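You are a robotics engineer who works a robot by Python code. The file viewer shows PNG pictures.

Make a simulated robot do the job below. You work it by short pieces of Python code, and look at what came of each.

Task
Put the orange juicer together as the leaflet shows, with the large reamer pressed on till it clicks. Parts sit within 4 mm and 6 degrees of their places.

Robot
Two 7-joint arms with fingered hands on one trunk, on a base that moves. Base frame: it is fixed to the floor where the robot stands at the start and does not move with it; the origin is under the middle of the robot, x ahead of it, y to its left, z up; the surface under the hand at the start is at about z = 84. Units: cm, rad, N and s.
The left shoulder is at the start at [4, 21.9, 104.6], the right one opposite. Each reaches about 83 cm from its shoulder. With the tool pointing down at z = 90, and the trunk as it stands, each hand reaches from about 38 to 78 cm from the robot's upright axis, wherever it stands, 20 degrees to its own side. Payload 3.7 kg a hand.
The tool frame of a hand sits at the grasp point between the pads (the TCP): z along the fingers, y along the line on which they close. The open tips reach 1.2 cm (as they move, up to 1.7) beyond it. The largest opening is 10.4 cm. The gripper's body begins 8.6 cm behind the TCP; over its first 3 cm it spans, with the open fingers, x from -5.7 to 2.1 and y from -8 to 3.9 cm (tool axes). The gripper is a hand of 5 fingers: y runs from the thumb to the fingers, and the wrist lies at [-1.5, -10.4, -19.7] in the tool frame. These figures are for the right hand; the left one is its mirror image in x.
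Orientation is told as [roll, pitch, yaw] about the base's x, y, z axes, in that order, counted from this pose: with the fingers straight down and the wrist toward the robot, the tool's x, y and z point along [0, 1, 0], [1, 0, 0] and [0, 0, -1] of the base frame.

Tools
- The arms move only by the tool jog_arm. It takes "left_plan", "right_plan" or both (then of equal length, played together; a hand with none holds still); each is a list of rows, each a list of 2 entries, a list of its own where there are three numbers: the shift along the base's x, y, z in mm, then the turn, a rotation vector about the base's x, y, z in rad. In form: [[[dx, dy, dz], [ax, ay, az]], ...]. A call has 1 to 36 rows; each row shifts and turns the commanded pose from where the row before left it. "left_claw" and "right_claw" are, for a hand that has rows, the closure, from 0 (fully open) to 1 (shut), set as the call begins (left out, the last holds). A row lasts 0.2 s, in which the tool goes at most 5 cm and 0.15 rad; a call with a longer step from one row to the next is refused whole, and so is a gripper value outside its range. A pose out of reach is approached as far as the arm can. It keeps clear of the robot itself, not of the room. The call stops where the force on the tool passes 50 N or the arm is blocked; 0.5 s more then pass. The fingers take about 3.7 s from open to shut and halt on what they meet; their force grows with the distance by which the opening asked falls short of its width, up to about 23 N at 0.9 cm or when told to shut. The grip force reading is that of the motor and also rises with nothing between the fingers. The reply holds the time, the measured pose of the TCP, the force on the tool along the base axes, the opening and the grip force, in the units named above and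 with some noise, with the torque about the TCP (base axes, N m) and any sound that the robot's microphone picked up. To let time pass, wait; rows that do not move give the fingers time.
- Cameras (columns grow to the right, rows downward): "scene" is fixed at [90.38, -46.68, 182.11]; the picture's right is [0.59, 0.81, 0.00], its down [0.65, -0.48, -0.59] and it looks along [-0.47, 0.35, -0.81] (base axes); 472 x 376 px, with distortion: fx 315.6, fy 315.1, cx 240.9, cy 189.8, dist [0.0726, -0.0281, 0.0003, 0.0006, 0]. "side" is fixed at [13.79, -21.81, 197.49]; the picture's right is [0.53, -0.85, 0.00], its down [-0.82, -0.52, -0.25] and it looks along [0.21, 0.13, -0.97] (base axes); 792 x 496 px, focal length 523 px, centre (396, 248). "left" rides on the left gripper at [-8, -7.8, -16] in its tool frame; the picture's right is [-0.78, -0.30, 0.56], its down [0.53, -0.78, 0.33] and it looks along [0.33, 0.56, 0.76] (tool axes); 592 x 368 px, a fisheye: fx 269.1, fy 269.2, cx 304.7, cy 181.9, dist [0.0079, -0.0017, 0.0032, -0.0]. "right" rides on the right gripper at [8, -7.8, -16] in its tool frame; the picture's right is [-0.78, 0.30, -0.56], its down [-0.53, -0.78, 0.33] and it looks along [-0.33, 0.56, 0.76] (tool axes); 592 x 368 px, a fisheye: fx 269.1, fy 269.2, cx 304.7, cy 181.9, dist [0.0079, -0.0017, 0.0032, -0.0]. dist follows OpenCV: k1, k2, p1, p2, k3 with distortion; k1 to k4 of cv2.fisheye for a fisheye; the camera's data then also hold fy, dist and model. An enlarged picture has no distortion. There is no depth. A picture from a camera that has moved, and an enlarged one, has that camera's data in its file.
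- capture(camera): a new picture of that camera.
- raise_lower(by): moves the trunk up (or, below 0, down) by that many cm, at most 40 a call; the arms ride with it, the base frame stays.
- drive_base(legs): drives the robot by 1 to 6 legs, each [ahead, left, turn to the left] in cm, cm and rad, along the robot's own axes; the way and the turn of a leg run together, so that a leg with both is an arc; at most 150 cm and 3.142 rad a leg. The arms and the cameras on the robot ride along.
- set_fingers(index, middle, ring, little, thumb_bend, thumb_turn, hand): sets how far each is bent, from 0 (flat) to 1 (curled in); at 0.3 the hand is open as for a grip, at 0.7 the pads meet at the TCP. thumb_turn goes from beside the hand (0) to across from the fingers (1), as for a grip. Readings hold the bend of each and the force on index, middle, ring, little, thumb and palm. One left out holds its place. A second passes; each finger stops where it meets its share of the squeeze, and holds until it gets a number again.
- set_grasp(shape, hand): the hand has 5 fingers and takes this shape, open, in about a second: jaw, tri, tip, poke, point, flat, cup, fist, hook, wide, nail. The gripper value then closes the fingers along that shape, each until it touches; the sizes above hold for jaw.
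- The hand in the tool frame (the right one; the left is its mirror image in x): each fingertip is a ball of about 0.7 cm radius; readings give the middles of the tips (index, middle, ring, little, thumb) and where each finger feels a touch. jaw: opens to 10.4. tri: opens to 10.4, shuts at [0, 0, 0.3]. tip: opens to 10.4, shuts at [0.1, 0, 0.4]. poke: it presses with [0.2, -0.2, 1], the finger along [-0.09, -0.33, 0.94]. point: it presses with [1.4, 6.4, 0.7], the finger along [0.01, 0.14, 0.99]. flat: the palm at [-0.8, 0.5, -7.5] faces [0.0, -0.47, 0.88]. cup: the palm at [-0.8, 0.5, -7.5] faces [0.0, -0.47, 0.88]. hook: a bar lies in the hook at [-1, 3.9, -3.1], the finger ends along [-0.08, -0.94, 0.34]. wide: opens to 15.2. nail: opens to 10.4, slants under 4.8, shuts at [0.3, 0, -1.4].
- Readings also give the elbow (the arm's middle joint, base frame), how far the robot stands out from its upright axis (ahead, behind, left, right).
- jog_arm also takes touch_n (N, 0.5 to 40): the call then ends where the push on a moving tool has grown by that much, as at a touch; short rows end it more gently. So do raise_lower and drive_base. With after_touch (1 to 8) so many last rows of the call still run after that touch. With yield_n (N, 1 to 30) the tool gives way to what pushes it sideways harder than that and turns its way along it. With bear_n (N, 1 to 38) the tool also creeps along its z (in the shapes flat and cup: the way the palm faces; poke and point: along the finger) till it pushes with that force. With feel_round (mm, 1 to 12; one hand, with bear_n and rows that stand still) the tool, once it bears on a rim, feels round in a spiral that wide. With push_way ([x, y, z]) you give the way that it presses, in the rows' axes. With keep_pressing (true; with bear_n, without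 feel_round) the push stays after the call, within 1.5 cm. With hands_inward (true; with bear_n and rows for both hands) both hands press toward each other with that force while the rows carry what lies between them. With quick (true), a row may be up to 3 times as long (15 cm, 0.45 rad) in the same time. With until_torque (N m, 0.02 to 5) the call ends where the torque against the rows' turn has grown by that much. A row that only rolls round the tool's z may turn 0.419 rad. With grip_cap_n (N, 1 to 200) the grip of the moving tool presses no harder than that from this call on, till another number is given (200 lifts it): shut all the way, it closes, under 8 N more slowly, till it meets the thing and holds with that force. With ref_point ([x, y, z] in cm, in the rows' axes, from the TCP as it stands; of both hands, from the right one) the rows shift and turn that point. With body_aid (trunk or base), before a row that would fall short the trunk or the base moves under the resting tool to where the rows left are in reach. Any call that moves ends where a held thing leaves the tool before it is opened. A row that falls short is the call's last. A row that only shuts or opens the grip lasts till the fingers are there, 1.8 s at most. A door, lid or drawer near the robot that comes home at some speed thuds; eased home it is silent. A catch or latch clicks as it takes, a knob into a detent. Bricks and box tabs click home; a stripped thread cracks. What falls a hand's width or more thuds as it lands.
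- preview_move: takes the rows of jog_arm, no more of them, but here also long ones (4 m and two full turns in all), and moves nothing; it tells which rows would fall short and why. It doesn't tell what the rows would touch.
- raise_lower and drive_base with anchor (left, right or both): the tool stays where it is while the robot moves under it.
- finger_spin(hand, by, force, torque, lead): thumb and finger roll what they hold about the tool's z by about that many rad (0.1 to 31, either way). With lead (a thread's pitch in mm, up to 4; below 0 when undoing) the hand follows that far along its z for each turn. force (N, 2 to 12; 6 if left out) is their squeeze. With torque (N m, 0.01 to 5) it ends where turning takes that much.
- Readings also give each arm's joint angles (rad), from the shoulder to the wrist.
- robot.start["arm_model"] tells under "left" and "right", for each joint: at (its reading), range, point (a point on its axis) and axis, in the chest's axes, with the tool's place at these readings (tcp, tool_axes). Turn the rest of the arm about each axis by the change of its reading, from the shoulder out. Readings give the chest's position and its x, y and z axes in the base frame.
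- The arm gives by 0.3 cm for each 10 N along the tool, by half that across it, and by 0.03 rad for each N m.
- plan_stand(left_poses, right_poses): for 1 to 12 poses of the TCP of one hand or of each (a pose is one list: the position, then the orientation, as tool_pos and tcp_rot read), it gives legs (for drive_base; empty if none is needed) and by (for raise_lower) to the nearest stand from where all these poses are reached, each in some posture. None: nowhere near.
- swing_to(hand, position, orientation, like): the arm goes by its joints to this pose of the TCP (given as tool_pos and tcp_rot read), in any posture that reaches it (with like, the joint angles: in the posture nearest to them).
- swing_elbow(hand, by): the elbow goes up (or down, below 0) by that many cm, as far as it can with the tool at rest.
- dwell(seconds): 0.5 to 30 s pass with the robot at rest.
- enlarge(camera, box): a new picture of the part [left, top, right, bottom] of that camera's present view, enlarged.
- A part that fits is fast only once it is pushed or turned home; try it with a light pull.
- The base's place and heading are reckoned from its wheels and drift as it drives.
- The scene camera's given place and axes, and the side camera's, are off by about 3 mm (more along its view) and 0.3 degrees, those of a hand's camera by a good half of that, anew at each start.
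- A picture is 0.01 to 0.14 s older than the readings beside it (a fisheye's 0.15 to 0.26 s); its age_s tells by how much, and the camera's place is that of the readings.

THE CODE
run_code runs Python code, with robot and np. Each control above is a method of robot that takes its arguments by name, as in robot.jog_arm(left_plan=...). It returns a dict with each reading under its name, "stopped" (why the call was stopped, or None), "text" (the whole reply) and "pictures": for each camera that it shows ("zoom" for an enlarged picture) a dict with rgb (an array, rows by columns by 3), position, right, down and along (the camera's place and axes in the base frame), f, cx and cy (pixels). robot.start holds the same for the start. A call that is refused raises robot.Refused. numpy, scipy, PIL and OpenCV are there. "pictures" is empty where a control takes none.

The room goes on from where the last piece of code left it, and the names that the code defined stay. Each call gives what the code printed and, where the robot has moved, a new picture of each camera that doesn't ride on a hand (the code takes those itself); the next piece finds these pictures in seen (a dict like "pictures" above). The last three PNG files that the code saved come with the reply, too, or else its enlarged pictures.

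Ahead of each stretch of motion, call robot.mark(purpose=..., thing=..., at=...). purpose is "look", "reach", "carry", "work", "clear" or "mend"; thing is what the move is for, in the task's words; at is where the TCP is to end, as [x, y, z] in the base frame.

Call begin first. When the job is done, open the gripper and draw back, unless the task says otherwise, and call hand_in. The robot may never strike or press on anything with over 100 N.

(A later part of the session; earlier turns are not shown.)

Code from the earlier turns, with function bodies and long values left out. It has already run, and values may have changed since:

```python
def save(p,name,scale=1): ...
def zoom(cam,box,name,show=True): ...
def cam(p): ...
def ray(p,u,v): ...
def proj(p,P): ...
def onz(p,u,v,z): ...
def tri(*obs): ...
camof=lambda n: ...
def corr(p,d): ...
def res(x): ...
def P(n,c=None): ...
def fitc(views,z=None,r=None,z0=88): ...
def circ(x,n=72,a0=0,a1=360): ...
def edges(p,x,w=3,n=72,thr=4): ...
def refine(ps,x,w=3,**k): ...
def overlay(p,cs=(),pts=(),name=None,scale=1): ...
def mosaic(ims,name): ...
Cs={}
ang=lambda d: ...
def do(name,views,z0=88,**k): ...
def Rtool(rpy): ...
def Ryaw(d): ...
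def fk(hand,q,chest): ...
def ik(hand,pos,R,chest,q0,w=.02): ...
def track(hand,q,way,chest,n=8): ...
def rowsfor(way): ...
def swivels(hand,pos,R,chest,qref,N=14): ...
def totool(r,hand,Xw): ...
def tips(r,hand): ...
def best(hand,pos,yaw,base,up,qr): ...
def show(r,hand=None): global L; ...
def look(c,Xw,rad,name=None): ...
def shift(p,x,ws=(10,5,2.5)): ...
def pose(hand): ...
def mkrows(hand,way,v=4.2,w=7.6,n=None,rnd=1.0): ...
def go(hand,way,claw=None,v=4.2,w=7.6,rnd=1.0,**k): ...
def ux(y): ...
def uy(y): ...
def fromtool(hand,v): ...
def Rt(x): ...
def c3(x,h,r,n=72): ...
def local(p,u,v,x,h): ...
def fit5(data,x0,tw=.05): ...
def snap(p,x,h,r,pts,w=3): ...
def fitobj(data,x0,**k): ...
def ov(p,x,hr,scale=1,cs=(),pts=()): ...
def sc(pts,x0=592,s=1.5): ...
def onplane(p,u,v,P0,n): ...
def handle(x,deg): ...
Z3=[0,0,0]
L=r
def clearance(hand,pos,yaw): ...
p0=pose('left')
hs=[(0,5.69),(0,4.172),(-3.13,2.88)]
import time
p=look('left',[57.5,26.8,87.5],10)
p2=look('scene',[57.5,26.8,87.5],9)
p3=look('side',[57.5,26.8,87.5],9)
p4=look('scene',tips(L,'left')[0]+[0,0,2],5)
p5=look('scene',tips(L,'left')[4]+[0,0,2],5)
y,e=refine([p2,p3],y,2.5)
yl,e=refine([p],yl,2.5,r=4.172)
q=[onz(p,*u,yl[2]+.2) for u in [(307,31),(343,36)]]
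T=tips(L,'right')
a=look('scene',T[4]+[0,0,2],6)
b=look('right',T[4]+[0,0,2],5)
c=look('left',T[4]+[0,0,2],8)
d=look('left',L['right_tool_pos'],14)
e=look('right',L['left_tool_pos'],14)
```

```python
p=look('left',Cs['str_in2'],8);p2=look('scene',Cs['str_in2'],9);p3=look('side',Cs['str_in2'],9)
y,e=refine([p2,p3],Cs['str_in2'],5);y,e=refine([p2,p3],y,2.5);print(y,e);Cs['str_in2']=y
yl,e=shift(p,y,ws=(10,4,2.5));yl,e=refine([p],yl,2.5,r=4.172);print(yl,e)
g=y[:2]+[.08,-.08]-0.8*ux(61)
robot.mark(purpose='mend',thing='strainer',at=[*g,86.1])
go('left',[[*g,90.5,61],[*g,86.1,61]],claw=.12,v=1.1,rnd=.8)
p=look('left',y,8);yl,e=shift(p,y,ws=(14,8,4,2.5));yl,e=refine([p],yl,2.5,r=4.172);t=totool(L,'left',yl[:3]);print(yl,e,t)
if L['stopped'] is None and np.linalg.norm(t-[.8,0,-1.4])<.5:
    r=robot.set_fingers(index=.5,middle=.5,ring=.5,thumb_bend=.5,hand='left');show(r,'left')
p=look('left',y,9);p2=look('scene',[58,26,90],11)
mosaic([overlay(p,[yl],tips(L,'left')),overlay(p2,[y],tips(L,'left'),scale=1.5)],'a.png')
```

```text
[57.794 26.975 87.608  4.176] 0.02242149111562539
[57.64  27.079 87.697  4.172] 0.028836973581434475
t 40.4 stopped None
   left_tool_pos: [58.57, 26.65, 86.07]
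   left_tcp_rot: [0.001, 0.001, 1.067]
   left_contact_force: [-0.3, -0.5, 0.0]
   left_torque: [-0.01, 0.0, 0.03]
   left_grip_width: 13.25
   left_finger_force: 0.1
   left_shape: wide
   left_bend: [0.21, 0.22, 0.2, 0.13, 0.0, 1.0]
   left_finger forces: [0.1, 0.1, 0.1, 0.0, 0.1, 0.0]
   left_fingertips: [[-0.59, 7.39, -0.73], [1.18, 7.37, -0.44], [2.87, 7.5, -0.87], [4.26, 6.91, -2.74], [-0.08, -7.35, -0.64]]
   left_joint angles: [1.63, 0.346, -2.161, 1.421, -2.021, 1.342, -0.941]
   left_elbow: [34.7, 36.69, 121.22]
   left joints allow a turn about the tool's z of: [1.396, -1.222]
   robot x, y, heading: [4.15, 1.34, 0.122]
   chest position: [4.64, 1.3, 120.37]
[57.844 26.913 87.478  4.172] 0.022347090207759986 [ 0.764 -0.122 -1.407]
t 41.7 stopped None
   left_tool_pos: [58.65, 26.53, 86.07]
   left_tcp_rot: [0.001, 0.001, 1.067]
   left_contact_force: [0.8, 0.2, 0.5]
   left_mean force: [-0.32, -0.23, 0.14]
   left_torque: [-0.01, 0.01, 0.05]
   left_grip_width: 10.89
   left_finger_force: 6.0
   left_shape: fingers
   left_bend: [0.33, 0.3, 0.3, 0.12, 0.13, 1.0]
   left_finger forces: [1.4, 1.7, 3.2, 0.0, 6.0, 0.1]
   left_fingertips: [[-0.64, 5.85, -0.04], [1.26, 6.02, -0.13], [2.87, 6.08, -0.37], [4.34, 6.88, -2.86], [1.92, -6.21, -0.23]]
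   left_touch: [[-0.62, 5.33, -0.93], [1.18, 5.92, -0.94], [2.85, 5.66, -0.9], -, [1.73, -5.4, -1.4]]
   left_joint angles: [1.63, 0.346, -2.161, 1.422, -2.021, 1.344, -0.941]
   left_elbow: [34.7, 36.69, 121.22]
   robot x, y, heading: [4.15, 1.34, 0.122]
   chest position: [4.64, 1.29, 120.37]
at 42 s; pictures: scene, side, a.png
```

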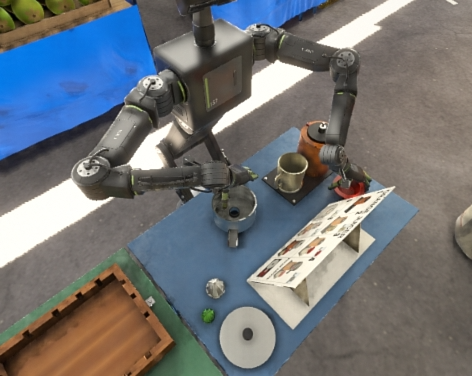

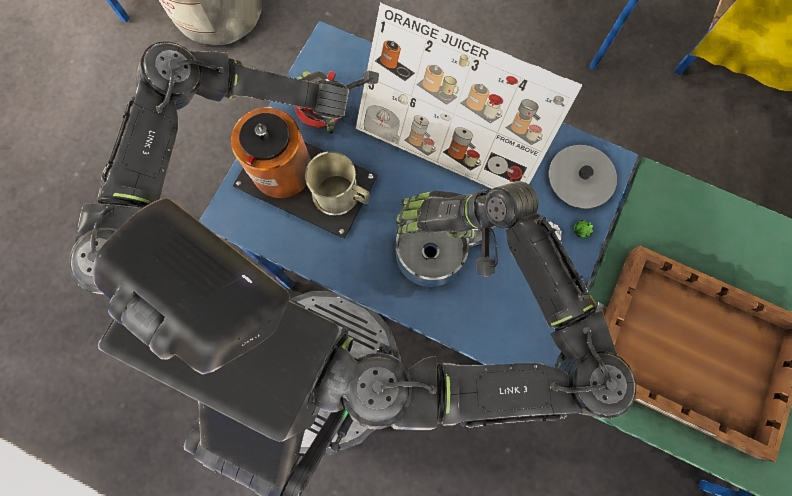

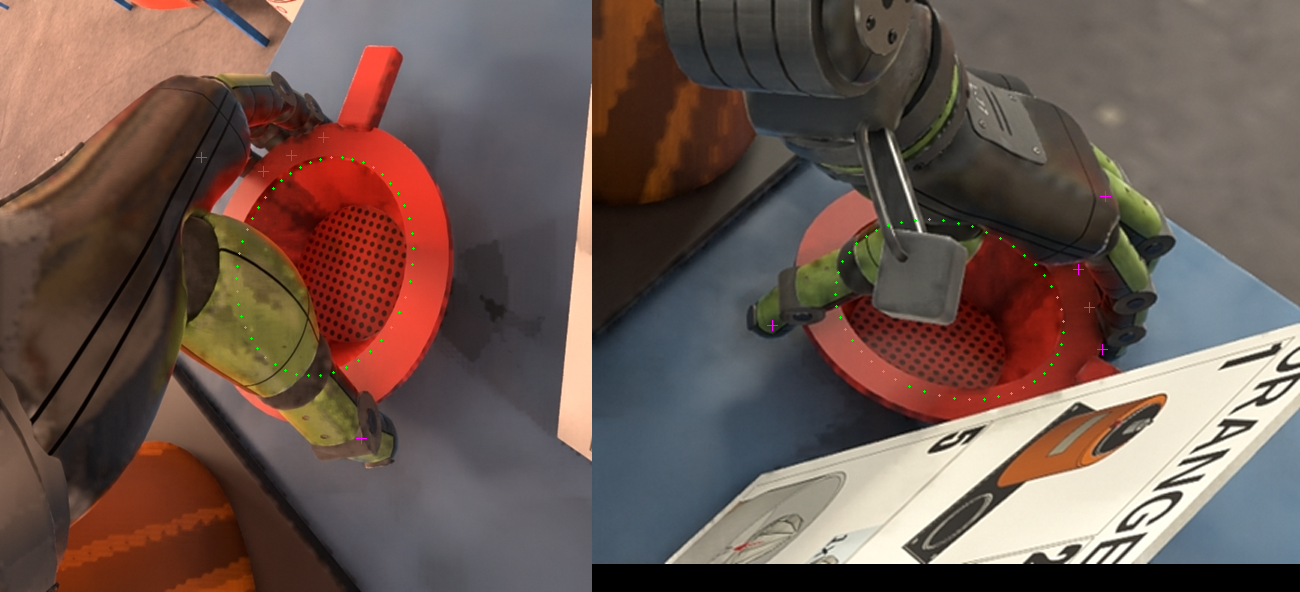

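```python
robot.mark(purpose='carry',thing='strainer',at=[41.2,13,95.5])
r=robot.jog_arm(left_plan=[[[0,0,d],Z3] for d in (2,4,6,8,8,6)]);show(r,'left')
c=np.r_[fromtool('left',[.9,.2,-1.4]),0,0]
p=look('left',c[:3],10);p2=look('scene',c[:3],10)
mosaic([ov(p,c,hs),ov(p2,c,hs,1.5)],'a.png')
```

```text
t 43.3 stopped None
   left_tool_pos: [58.58, 26.59, 89.58]
   left_tcp_rot: [0.001, 0.001, 1.067]
   left_contact_force: [0.2, 1.0, -0.3]
   left_torque: [0.0, 0.01, -0.01]
   left_grip_width: 10.8
   left_finger_force: 6.1
   left_shape: fingers
   left_bend: [0.32, 0.3, 0.3, 0.12, 0.18, 1.0]
   left_finger forces: [1.3, 2.0, 3.1, 0.0, 6.5, 0.0]
   left_fingertips: [[-0.63, 6.06, -0.07], [1.26, 6.02, -0.13], [2.87, 6.08, -0.37], [4.34, 6.88, -2.86], [1.73, -6.08, -0.25]]
   left_touch: [[-0.6, 5.42, -1.01], [1.21, 5.73, -0.85], [2.89, 5.72, -0.93], -, [1.54, -5.46, -1.35]]
   left_joint angles: [1.698, 0.372, -2.136, 1.473, -1.983, 1.389, -0.967]
   left_elbow: [34.31, 37.1, 122.93]
   left joints allow a turn about the tool's z of: [1.396, -1.396]
   robot x, y, heading: [4.15, 1.34, 0.122]
   chest position: [4.64, 1.3, 120.37]
at 43 s; pictures: scene, side, a.png
```

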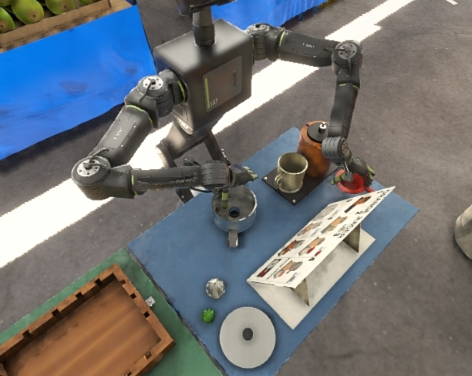

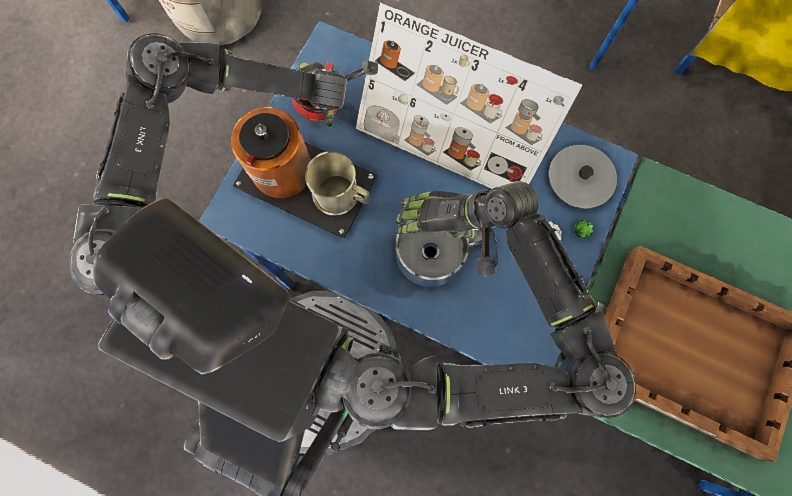

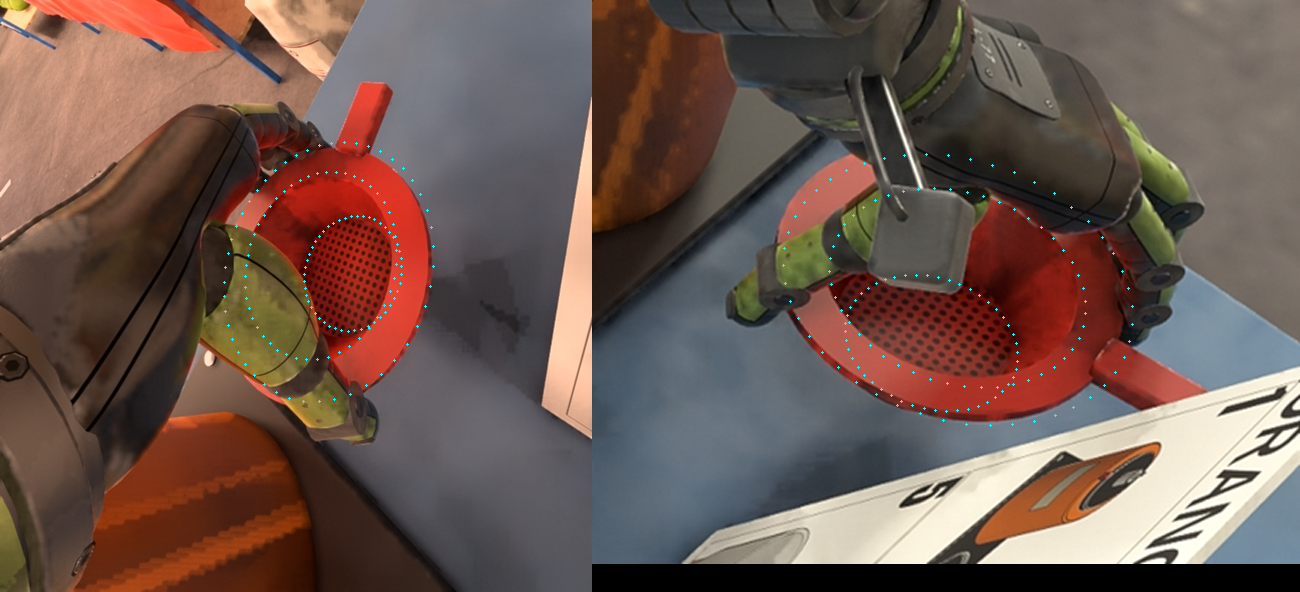

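```python
data=[(p,0,4.172,[(335,178),(375,198),(391,250),(380,300),(350,340),(290,192),(262,225)]),(p,0,5.69,[(400,175),(425,230),(300,152),(255,180)]),
(p2,0,4.172,sc([(1076,305),(1050,355),(980,377),(900,357),(845,310),(828,265),(1040,220)])),(p2,0,5.69,sc([(778,235),(810,180),(850,157)]))]
xs=fitobj(data,c);print(totool(L,'left',xs[:3]),'tilt tool',np.degrees(Rtool(L['left_tcp_rot']).T@np.r_[xs[3:],0]))
q=[local(p,*u,xs,.3) for u in [(360,83),(386,83)]];print(q,ang(q[0]+q[1]))
mosaic([ov(p,xs,hs),ov(p2,xs,hs,1.5)],'a.png')
```

```text
centre [57.568 27.071 91.364] tilt deg [0.432 0.33 ] res 0.028
[ 1.12  -0.069 -1.782] tilt tool [-0.219  0.498 -0.001]
[array([8.342, 2.854, 0.3  ]), array([8.783, 1.466, 0.3  ])] 14.156784088502386
at 43 s; pictures: a.png
```

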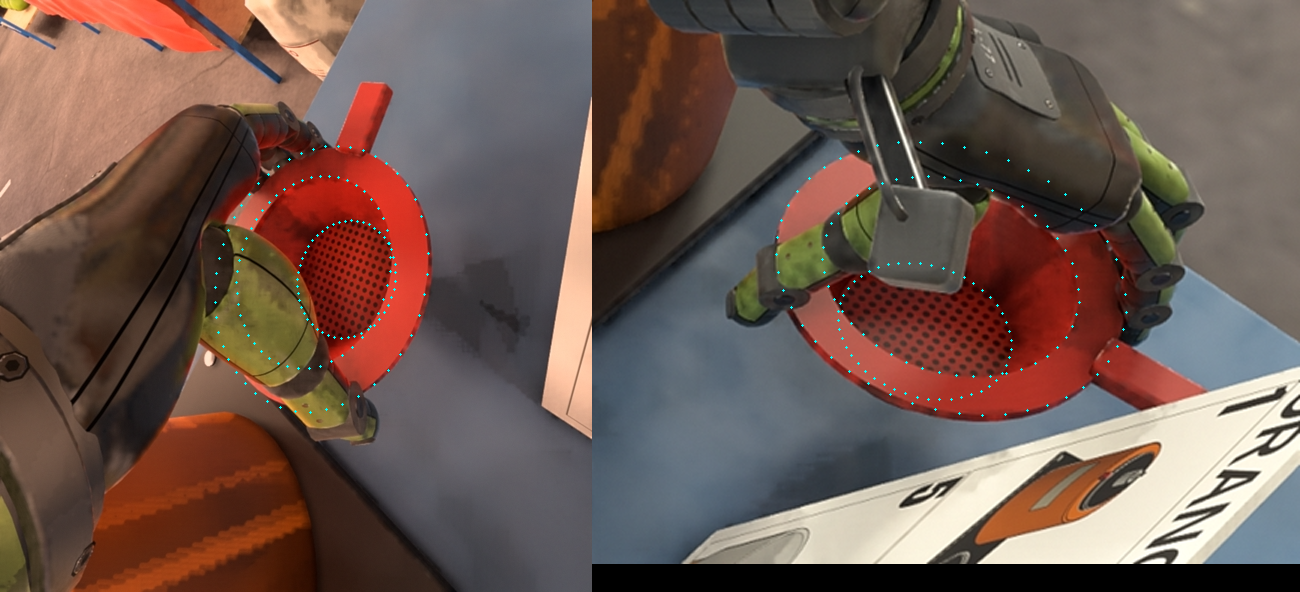

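```python
yw=233.5
g=(Cs['mug'][:2]+Cs['ring'][:2])/2+[.05,-.08]-1.12*ux(yw)+.07*uy(yw)
p0=pose('left')
rr=go('left',[[58.3,26,97,66],[56,21,104,105],[50,15,104.5,165],[*g,103,yw],[*g,99,yw]],v=3.0,w=7.5)
c=np.r_[fromtool('left',[1.12,-.07,-1.78]),0,0]
p=look('left',c[:3],10);p2=look('scene',c[:3],11);p3=look('side',c[:3],11)
mosaic([ov(p,c,hs,cs=[Cs['mug']]),ov(p2,c,hs,1.5,cs=[Cs['mug']])],'a.png');mosaic([ov(p3,c,hs,cs=[Cs['mug']])],'b.png')
```

```text
t 49.4 stopped None
   left_tool_pos: [40.87, 12.92, 98.86]
   left_tcp_rot: [-0.006, 0.001, -2.21]
   left_contact_force: [0.2, 0.0, -0.3]
   left_torque: [-0.03, -0.02, -0.04]
   left_grip_width: 10.8
   left_finger_force: 6.1
   left_shape: fingers
   left_bend: [0.32, 0.3, 0.3, 0.12, 0.19, 1.0]
   left_finger forces: [1.5, 2.0, 3.2, 0.0, 6.4, 0.0]
   left_fingertips: [[-0.63, 6.06, -0.07], [1.26, 6.02, -0.13], [2.87, 6.08, -0.37], [4.34, 6.88, -2.86], [1.73, -6.08, -0.25]]
   left_touch: [[-0.57, 5.53, -1.0], [1.16, 5.78, -0.88], [2.84, 5.59, -0.86], -, [1.44, -5.36, -1.46]]
   left_joint angles: [1.944, 0.522, -2.135, 1.735, -0.579, 1.075, 1.555]
   left_elbow: [30.44, 41.35, 129.55]
   left joints allow a turn about the tool's z of: [4.887, -1.047]
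   robot x, y, heading: [4.15, 1.34, 0.122]
   chest position: [4.63, 1.3, 120.36]
at 49 s; pictures: scene, side, a.png, b.png
```

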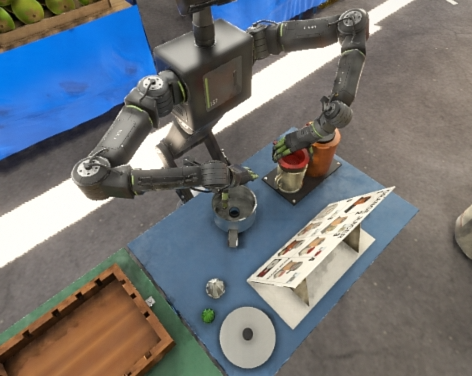

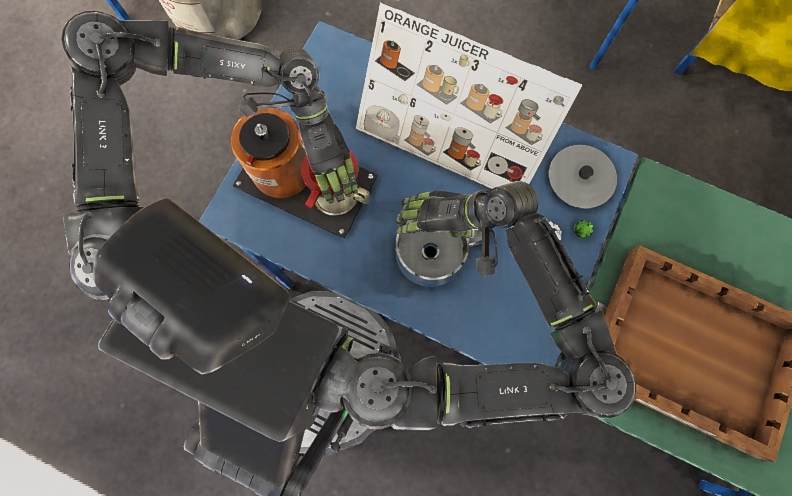

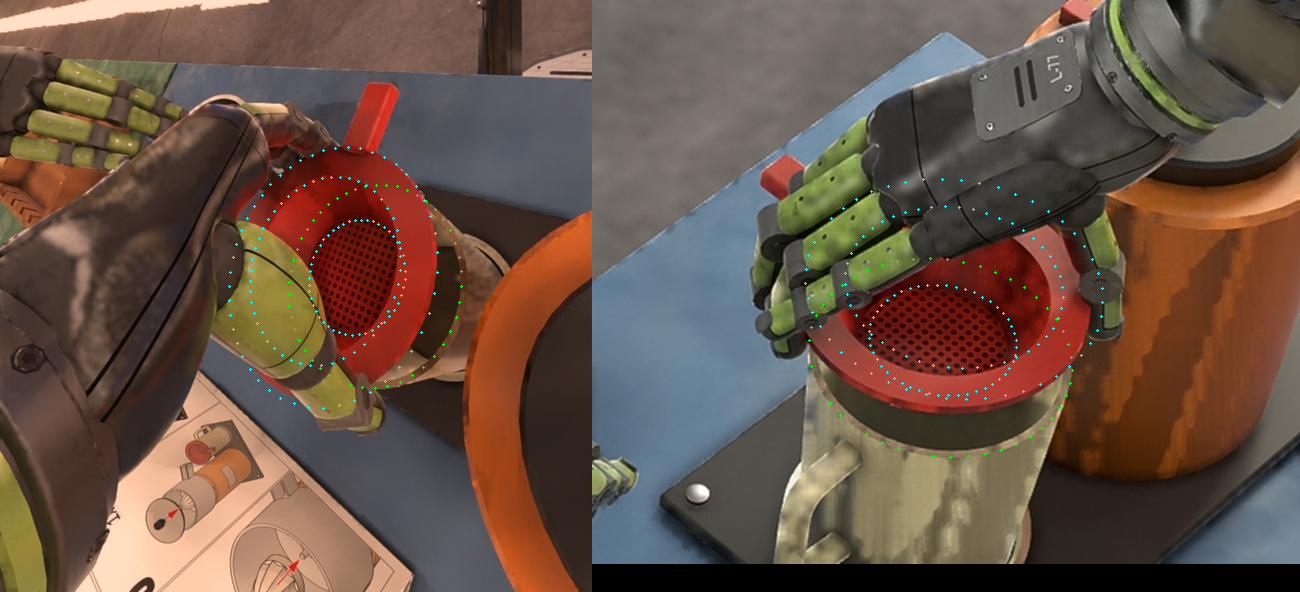

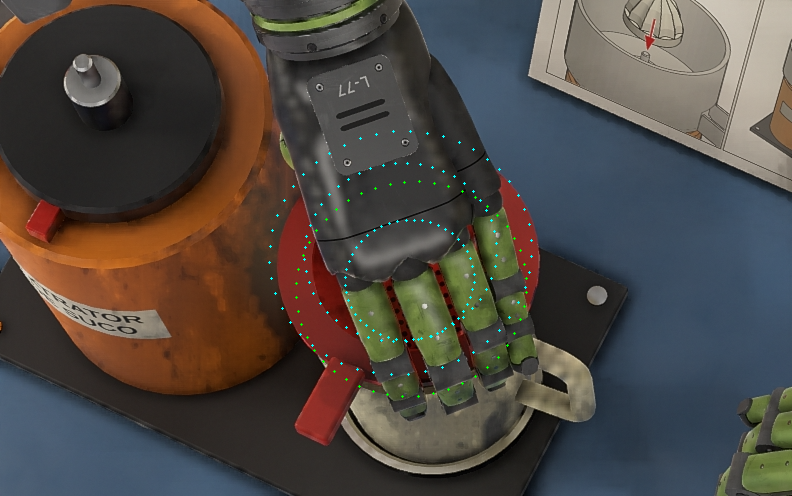

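```python
data=[(p2,0,4.172,sc([(1052,300),(1025,352),(960,375),(890,358),(848,318),(1025,248)])),(p2,0,5.69,sc([(1090,300),(1062,237),(815,340)])),
(p3,0,5.69,[(278,260),(295,205),(539,255),(510,182),(290,315)]),(p3,0,4.172,[(313,265),(325,310)])]
xs=fitobj(data,c);print(totool(L,'left',xs[:3]))
q=[local(p3,*u,xs,.3) for u in [(296,426),(326,440)]];print(q,ang(q[0]+q[1])%360)
data=[(p,0,4.172,[(340,178),(380,198),(396,250),(385,300),(355,340),(295,192),(267,225)])]
print(fitc([(p,snap(p,c,0,4.172,data[0][3]))],z=xs[2],r=4.172),shift(p,Cs['mug'],ws=(4,2.5)))
q=[local(p,*u,np.r_[xs[:3],0,0],.3) for u in [(367,83),(393,84)]];print(q,ang(q[0]+q[1])%360)
mosaic([ov(p3,xs,hs),ov(p2,xs,hs,1.3)],'a.png')
```

```text
centre [ 41.671  11.806 100.478] tilt deg [0.515 0.744] res 0.016
[ 1.298  0.414 -1.626]
[array([-8.922, -0.36 ,  0.3  ]), array([-8.753, -1.79 ,  0.3  ])] 186.9336514889707
(array([ 41.836,  12.091, 100.478,   4.172]), 0.1099947613075739) (array([41.737, 12.285, 96.523,  5.193]), 0.04729510091777725)
[array([-8.704, -1.62 ,  0.3  ]), array([-8.908, -0.086,  0.3  ])] 185.53306528531152
at 49 s; pictures: a.png
```

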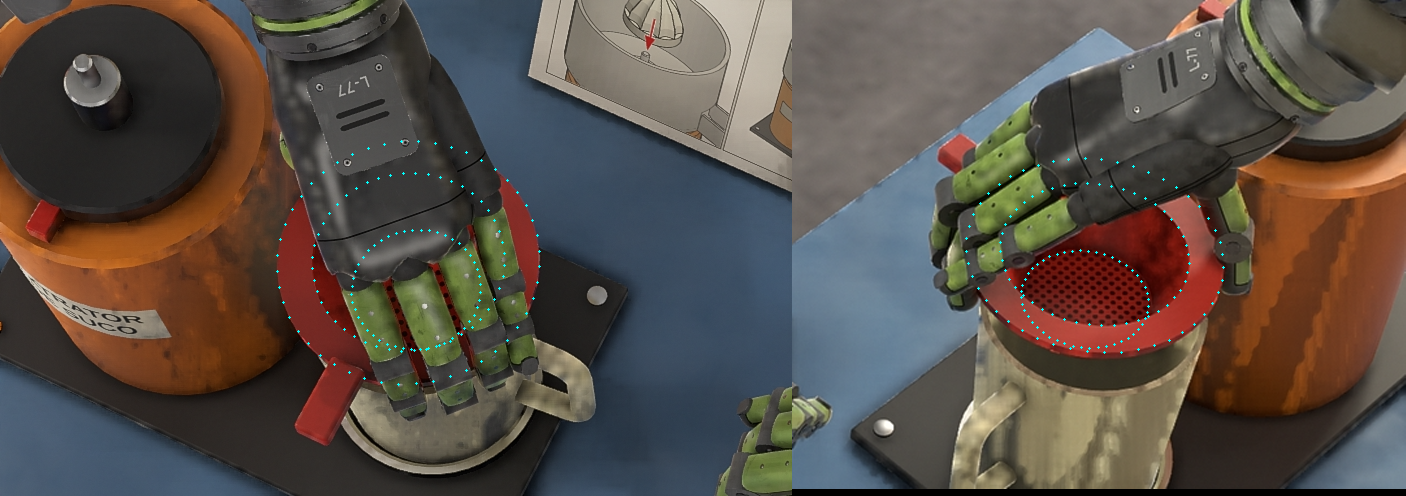

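```python
def autofit(ps,x,hr,ws=(6,3,2),n=60,thr=6):
    for w in ws:
        data=[]
        for p in ps:
            for h,r in hr:
                U=proj(p,c3(x,h,r,n));H_,W_=np.asarray(p['rgb']).shape[:2]
                U=[tuple(u) for u in U if 10<u[0]<W_-10 and 10<u[1]<H_-10]
                S=snap(p,x,h,r,U,w);data.append((p,h,r,[s for s,u in zip(S,U) if s!=u]))
        x,e=fit5(data,x)
    print('centre',x[:3],'tilt',np.degrees(x[3:]),round(e,3));return x
pa=look('left',c[:3],10);p2a=look('scene',c[:3],11);p3a=look('side',c[:3],11)
data=[(p2a,0,4.172,sc([(1052,300),(1025,352),(960,375),(890,358),(848,318),(1025,248)])),(p2a,0,5.69,sc([(1090,300),(1062,237),(815,340)])),
(p3a,0,5.69,[(278,260),(295,205),(539,255),(510,182),(290,315)]),(p3a,0,4.172,[(313,265),(325,310)])]
data=[(p,h,r,snap(p,xs,h,r,pts,6)) for p,h,r,pts in data]
xs=fitobj(data,xs)
print(shift(pa,Cs['mug'],ws=(6,4,2.5)))
mosaic([ov(p3a,xs,hs),ov(p2a,xs,hs,1.3)],'a.png');mosaic([ov(pa,xs,hs,cs=[Cs['mug']])],'b.png');print(pa['position']-p['position'])
```

```text
centre [ 41.663  11.795 100.483] tilt deg [0.714 0.638] res 0.015
(array([41.753, 12.277, 96.523,  5.193]), 0.054363557175098526)
[0. 0. 0.]
at 49 s; pictures: a.png, b.png
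```

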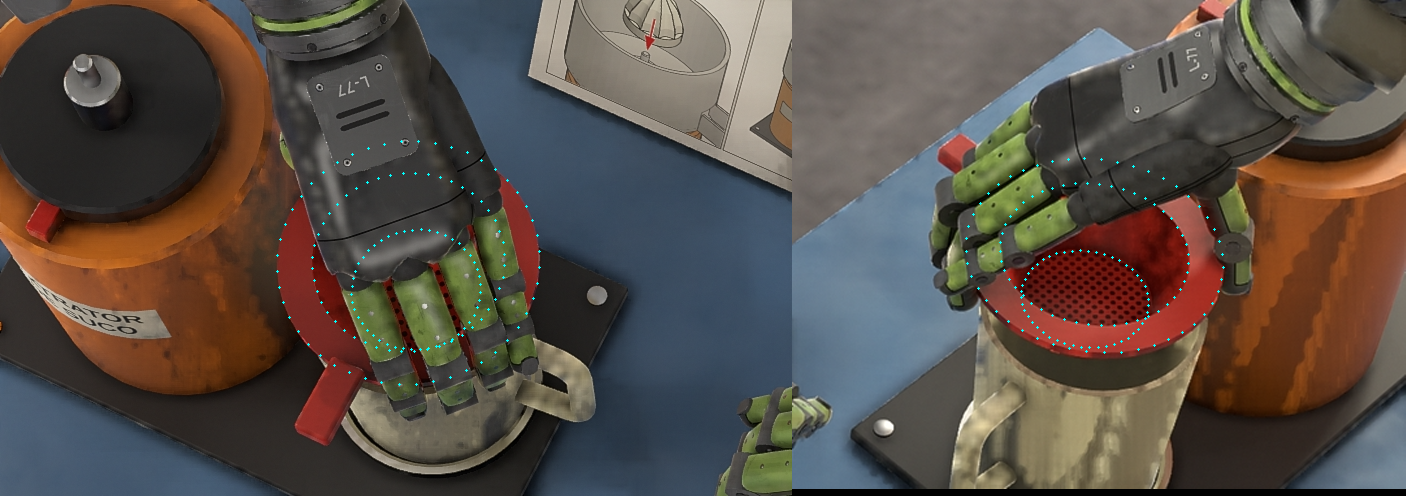

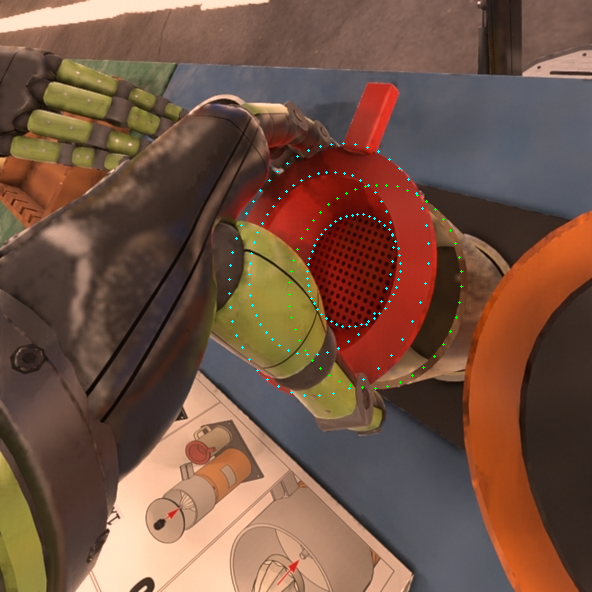

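```python
r=robot.jog_arm(left_plan=[[[.6,2.4,-3],Z3],[[.5,2.0,-4],Z3],[[.2,.8,-4],Z3],[Z3,Z3]]);show(r,'left')
x0=xs+[.13,.52,-1.1,0,0]
def carry_pts(data,xold,xnew,pmap):
    out=[]
    for p,h,r,pts in data:
        q=pmap[id(p)];loc=np.array([local(p,u,v,xold,h) for u,v in pts]);U=proj(q,xnew[:3]+loc@Rt(xnew).T)
        out.append((q,h,r,snap(q,xnew,h,r,[tuple(u) for u in U],7)))
    return out
p2b=look('scene',x0[:3],11);p3b=look('side',x0[:3],11)
d2=carry_pts(data,xs,x0,{id(p2a):p2b,id(p3a):p3b});xs2=fitobj(d2,x0)
mosaic([ov(p3b,xs2,hs),ov(p2b,xs2,hs,1.3)],'a.png')
```

```text
t 50.5 stopped None
   left_tool_pos: [40.95, 13.37, 97.93]
   left_tcp_rot: [-0.002, 0.002, -2.212]
   left_contact_force: [-0.3, 0.5, -1.2]
   left_torque: [-0.01, 0.01, 0.01]
   left_grip_width: 10.8
   left_finger_force: 6.3
   left_shape: fingers
   left_bend: [0.32, 0.3, 0.3, 0.12, 0.19, 1.0]
   left_finger forces: [1.4, 2.1, 3.2, 0.0, 6.4, 0.2]
   left_fingertips: [[-0.63, 6.06, -0.07], [1.26, 6.02, -0.13], [2.87, 6.08, -0.37], [4.34, 6.88, -2.86], [1.73, -6.08, -0.25]]
   left_touch: [[-0.65, 5.51, -0.98], [1.23, 5.74, -0.97], [2.86, 5.75, -0.9], -, [1.51, -5.42, -1.4]]
   left_joint angles: [1.922, 0.531, -2.145, 1.728, -0.593, 1.068, 1.534]
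   left_elbow: [30.24, 41.5, 129.27]
   left joints allow a turn about the tool's z of: [4.887, -0.873]
   robot x, y, heading: [4.15, 1.34, 0.122]
   chest position: [4.6, 1.3, 120.36]
centre [41.776 12.346 99.403] tilt deg [0.642 0.762] res 0.012
at 51 s; pictures: scene, side, a.png
```

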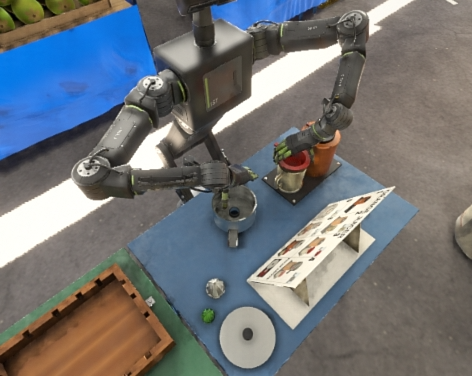

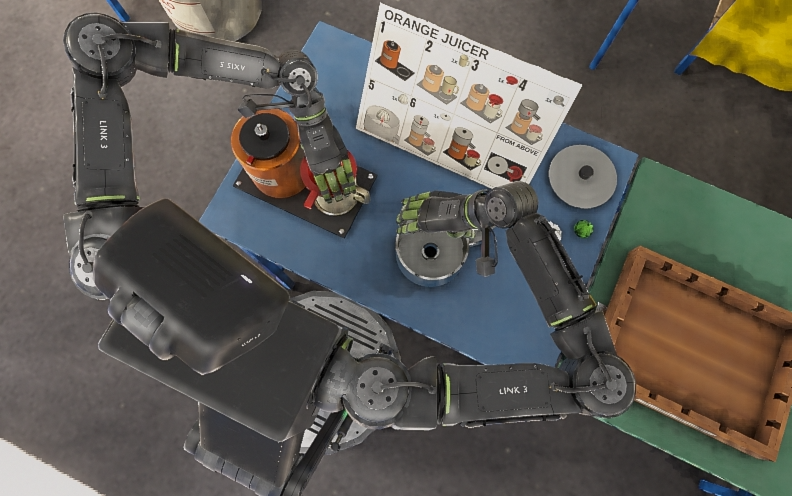

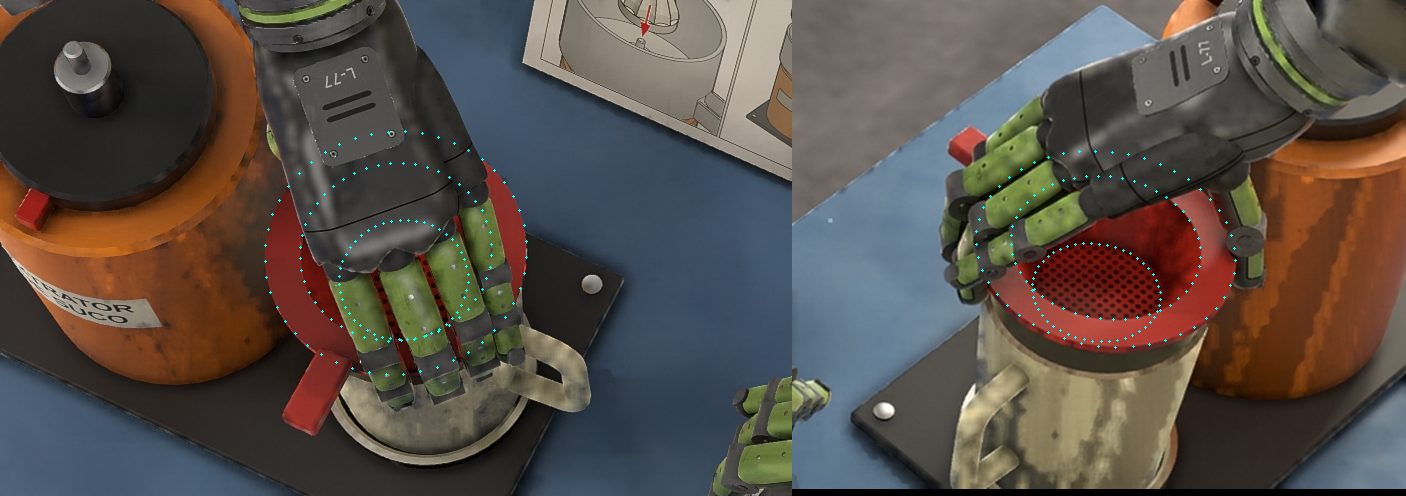

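```python
r=robot.jog_arm(left_plan=[[[0,0,-d],Z3] for d in (4,5,5,4,3,2,2,1.5)],touch_n=2.5);show(r,'left')
x0=xs2+np.r_[np.array(L['left_tool_pos'])-[40.95,13.37,97.93],0,0]
p2c=look('scene',x0[:3],11);p3c=look('side',x0[:3],11)
d3=carry_pts(d2,xs2,x0,{id(p2b):p2c,id(p3b):p3c});xs3=fitobj(d3,x0)
mosaic([ov(p3c,xs3,hs),ov(p2c,xs3,hs,1.3)],'a.png')
```

```text
t 53.0 stopped stopped in row 8 (left hand): the force on the tool changed by as much as was asked; the commanded pose now lies on the row's line, as far along as the tool got
   left_tool_pos: [41.18, 13.44, 95.25]
   left_tcp_rot: [-0.002, 0.0, -2.212]
   left_contact_force: [-0.6, 0.0, 0.6]
   left_torque: [-0.04, 0.01, 0.0]
   left_grip_width: 10.79
   left_finger_force: 6.5
   left_shape: fingers
   left_bend: [0.32, 0.3, 0.3, 0.12, 0.19, 1.0]
   left_finger forces: [1.4, 1.7, 3.2, 0.1, 6.2, 0.0]
   left_fingertips: [[-0.63, 6.06, -0.07], [1.26, 6.02, -0.13], [2.87, 6.08, -0.37], [4.34, 6.88, -2.86], [1.73, -6.08, -0.25]]
   left_touch: [[-0.59, 5.47, -1.1], [1.19, 5.65, -0.82], [2.98, 5.69, -0.98], -, [1.54, -5.29, -1.45]]
   left_joint angles: [1.869, 0.518, -2.159, 1.71, -0.62, 1.033, 1.511]
   left_elbow: [31.1, 40.95, 127.7]
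   left joints allow a turn about the tool's z of: [4.887, -0.873]
   robot x, y, heading: [4.15, 1.34, 0.122]
   chest position: [4.59, 1.29, 120.36]
   stopped in row 8 (left hand): the force on the tool changed by as much as was asked; the commanded pose now lies on the row's line, as far along as the tool got
centre [41.893 12.28  96.972] tilt deg [0.157 0.737] res 0.008
at 53 s; pictures: scene, side, a.png
```

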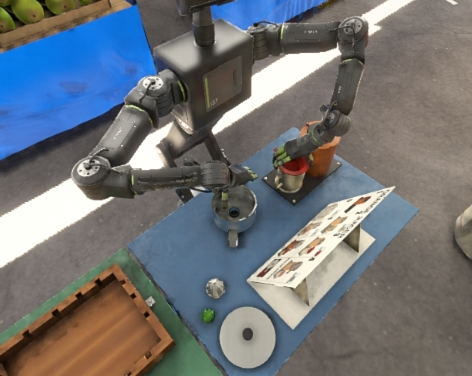

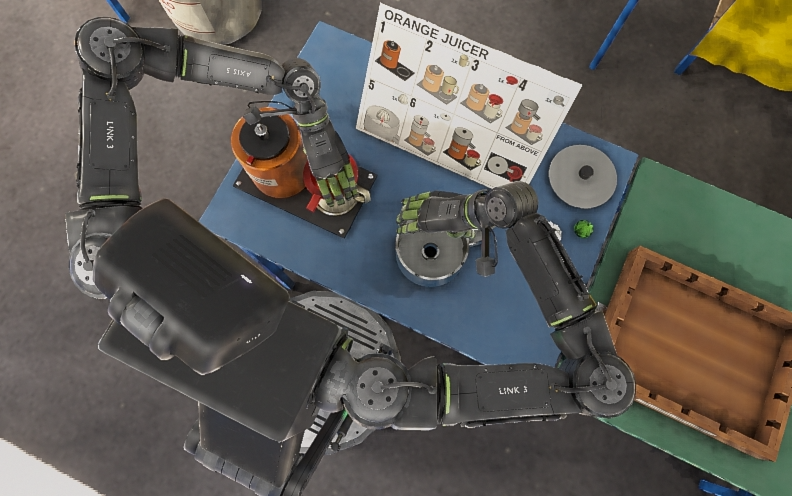

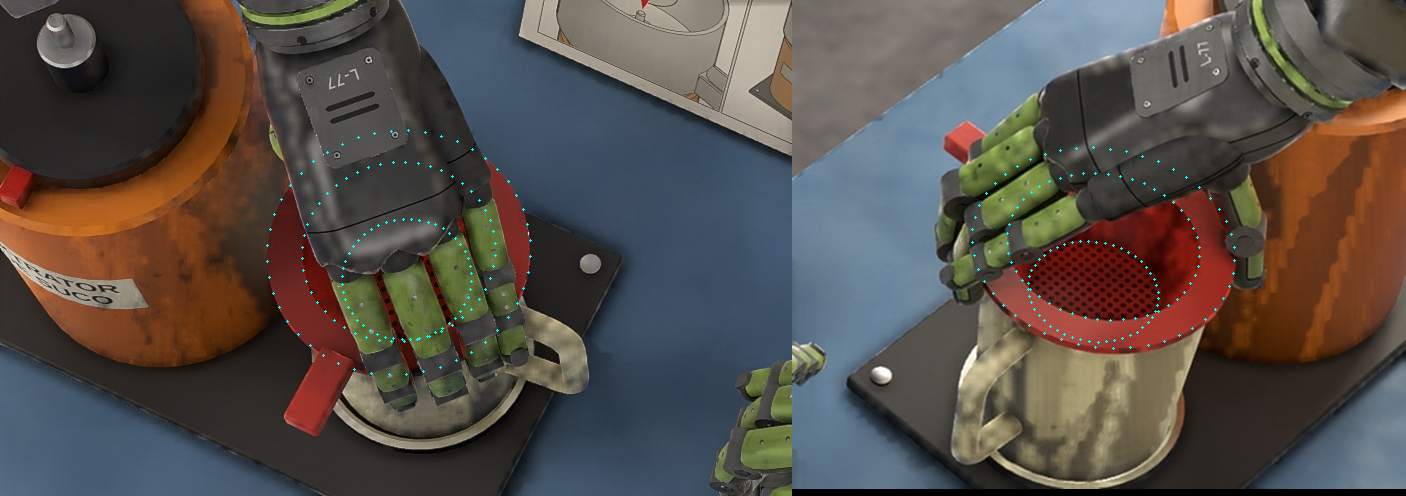

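```python
robot.mark(purpose='clear',thing='strainer',at=[41.2,13.4,95.3])
r=robot.set_fingers(index=.2,middle=.2,ring=.2,thumb_bend=.02,hand='left');show(r,'left')
robot.mark(purpose='reach',thing='bowl',at=[41.3,-13,87.3])
r=robot.set_grasp(shape='tri',hand='right');show(r)
p2d=look('scene',xs3[:3],11);p3d=look('side',xs3[:3],11)
d4=carry_pts(d3,xs3,xs3,{id(p2c):p2d,id(p3c):p3d});xs4=fitobj(d4,xs3)
T=tips(L,'right');c=np.array(L['right_tool_pos'])
mosaic([overlay(look('scene',c+[0,0,2],12),pts=T,scale=1.3),overlay(look('side',c+[0,0,2],10),pts=T)],'a.png')
pt=look('right',Cs['tube'],4,'r_tube');ps=look('scene',Cs['tube'],4,'c_tube')
mosaic([overlay(look('right',c,9),pts=T),overlay(pt,[Cs['tube']])],'b.png');mosaic([overlay(ps,[Cs['tube']]),overlay(look('side',Cs['tube'],4,'s_tube'),[Cs['tube']])],'c.png')
```

```text
t 54.2 stopped None
   left_tool_pos: [41.13, 13.49, 95.26]
   left_tcp_rot: [-0.004, 0.002, -2.212]
   left_contact_force: [-0.1, 0.4, -1.1]
   left_mean force: [-0.01, -0.08, 0.25]
   left_torque: [0.01, 0.0, 0.0]
   left_grip_width: 12.32
   left_finger_force: 0.3
   left_shape: fingers
   left_bend: [0.28, 0.27, 0.26, 0.12, 0.09, 1.0]
   left_finger forces: [0.2, 0.0, 0.1, 0.0, 0.0, 0.0]
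   left_fingertips: [[-0.67, 6.45, -0.08], [1.07, 6.57, 0.13], [2.94, 6.64, -0.42], [4.25, 7.05, -2.87], [1.59, -7.2, -0.7]]
   left_joint angles: [1.871, 0.52, -2.159, 1.714, -0.62, 1.033, 1.511]
   left_elbow: [31.06, 40.82, 127.72]
   robot x, y, heading: [4.15, 1.34, 0.122]
   chest position: [4.6, 1.3, 120.37]
t 55.1 stopped None
   left_tool_pos: [41.13, 13.49, 95.25]
   left_tcp_rot: [-0.004, 0.002, -2.212]
   left_contact_force: [-0.5, 0.2, -1.2]
   left_torque: [0.01, -0.02, -0.01]
   left_grip_width: 12.62
   left_finger_force: 0.0
   left_shape: fingers
   left_bend: [0.26, 0.23, 0.21, 0.12, 0.09, 1.0]
   left_finger forces: [0.1, 0.1, 0.1, 0.0, 0.1, 0.1]
   left_fingertips: [[-0.78, 6.66, -0.18], [1.1, 7.09, 0.11], [2.92, 7.25, -0.46], [4.25, 7.05, -2.87], [1.59, -7.2, -0.7]]
   left_joint angles: [1.871, 0.52, -2.159, 1.712, -0.62, 1.031, 1.511]
   left_elbow: [31.06, 40.82, 127.72]
   right_tool_pos: [41.25, -13.08, 99.98]
   right_tcp_rot: [0.005, 0.0, 1.918]
   right_contact_force: [0.2, -0.7, 0.8]
   right_torque: [0.02, 0.03, 0.01]
   right_grip_width: 9.6
   right_finger_force: 0.0
   right_shape: tri
   right_bend: [0.31, 0.3, 0.94, 0.92, 0.35, 0.98]
   right_finger forces: [0.1, 0.0, 0.0, 0.1, 0.1, 0.0]
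   right_fingertips: [[0.89, 6.0, 0.32], [-0.84, 5.91, 0.46], [-2.51, -0.69, -5.3], [-3.74, -0.9, -5.66], [-0.09, -6.07, 0.16]]
   right_joint angles: [1.442, 1.152, -1.436, 2.047, 2.059, -1.229, -0.988]
   right_elbow: [28.64, -46.12, 118.71]
   robot x, y, heading: [4.15, 1.34, 0.122]
   chest position: [4.6, 1.29, 120.37]
centre [41.954 12.345 96.925] tilt deg [ 0.898 -0.564] res 0.017
at 56 s; pictures: scene, side, a.png, b.png, c.png
```

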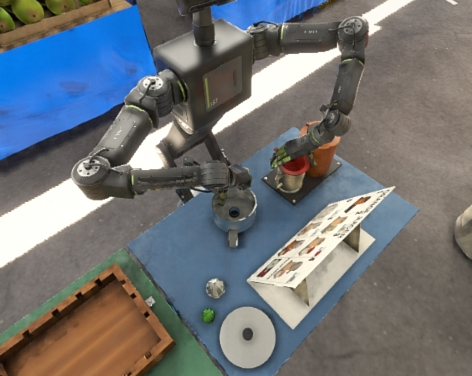

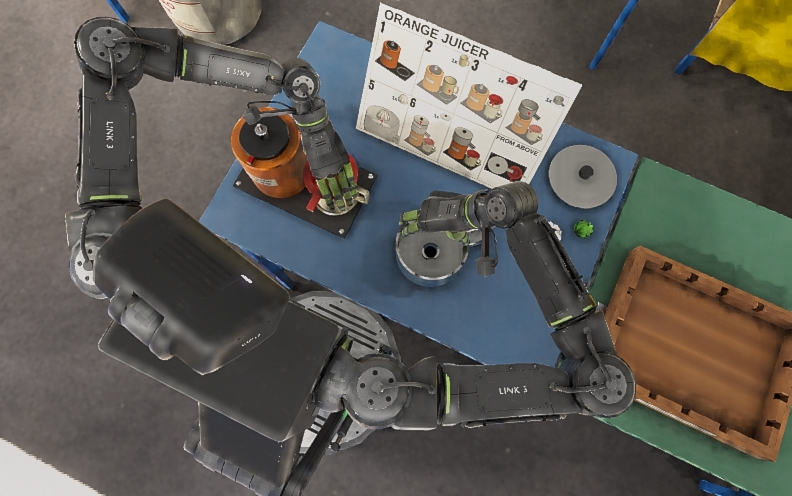

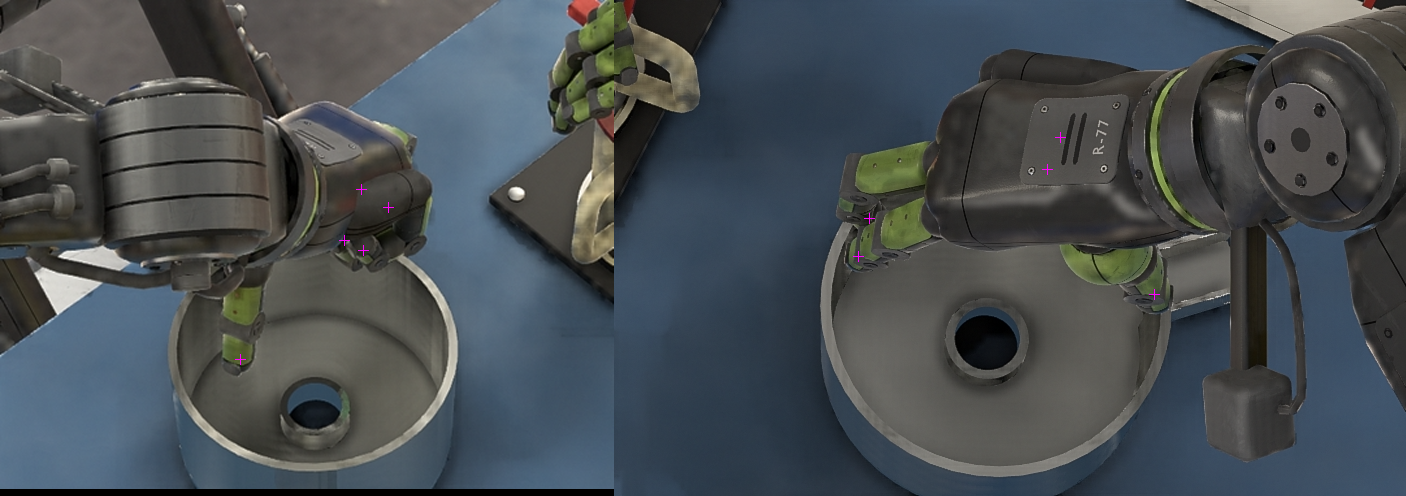

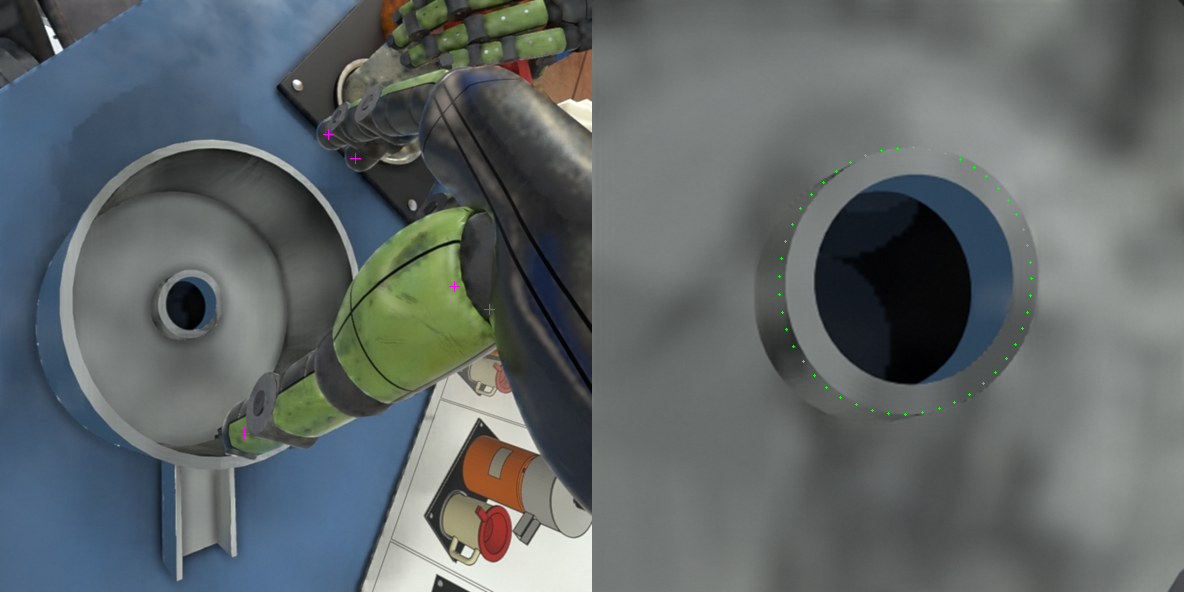

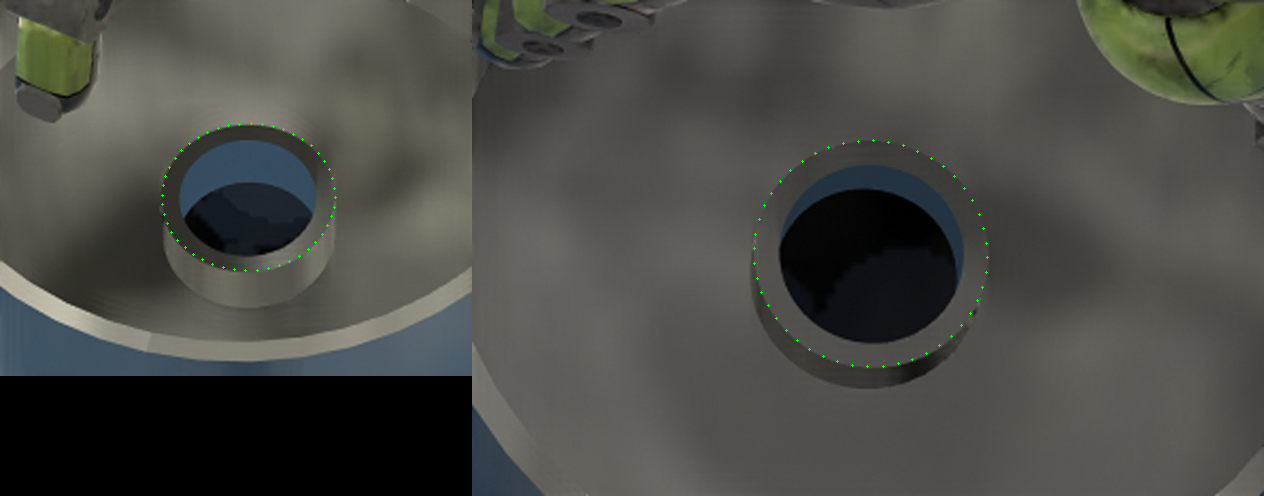

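```python
from scipy.optimize import brentq
def zat(p,u,v,c,r,z0,z1): return brentq(lambda z:np.linalg.norm(onz(p,u,v,z)[:2]-c[:2])-r,z0,z1)
t=Cs['tube'];ti,e=refine([P('c_tube'),P('s_tube')],np.r_[t[:3],1.5],4);print(ti,e)
print('floor',zat(P('c_tube'),249,308,t,t[3],85,87.4),zat(P('s_tube'),868-472,388,t,t[3],85,87.4))
print('underside',zat(P('c_tube'),249,182,t,ti[3],85,87.4),zat(P('s_tube'),868-472,189,t,ti[3],85,87.4))
p=look('right',Cs['bowl'][:3]+[3,-3,-4],13,'r_b2');y,e=shift(p,Cs['bowl_in'],ws=(6,3));y,e=refine([p],y,2.5,r=Cs['bowl_in'][3]);print('rim by hand cam',y,e)
y,e=shift(pt,ti,ws=(10,4));y,e=refine([pt],y,2.5,r=ti[3]);print('tube by hand cam',y,e)
save(p,'a.png',1.5)
p=look('left',Cs['bowl'][:3]+[0,0,-5],12,'l_b2')
if p is not None: save(p,'b.png')
p=look('right',[36.5,-19,85],4,'r_b3');save(p,'c.png')
```

```text
[ 41.281 -13.027  87.453   1.49 ] 0.007565414337180044
floor 85.88919382203116 85.92305054203483
underside 85.68704859787853 85.87572972331563
rim by hand cam [ 41.308 -12.936  93.438   7.119] 0.028191562433196933
tube by hand cam [ 41.34  -12.942  87.49    1.49 ] 0.0033528994952447887
at 60 s; pictures: a.png, b.png, c.png
```

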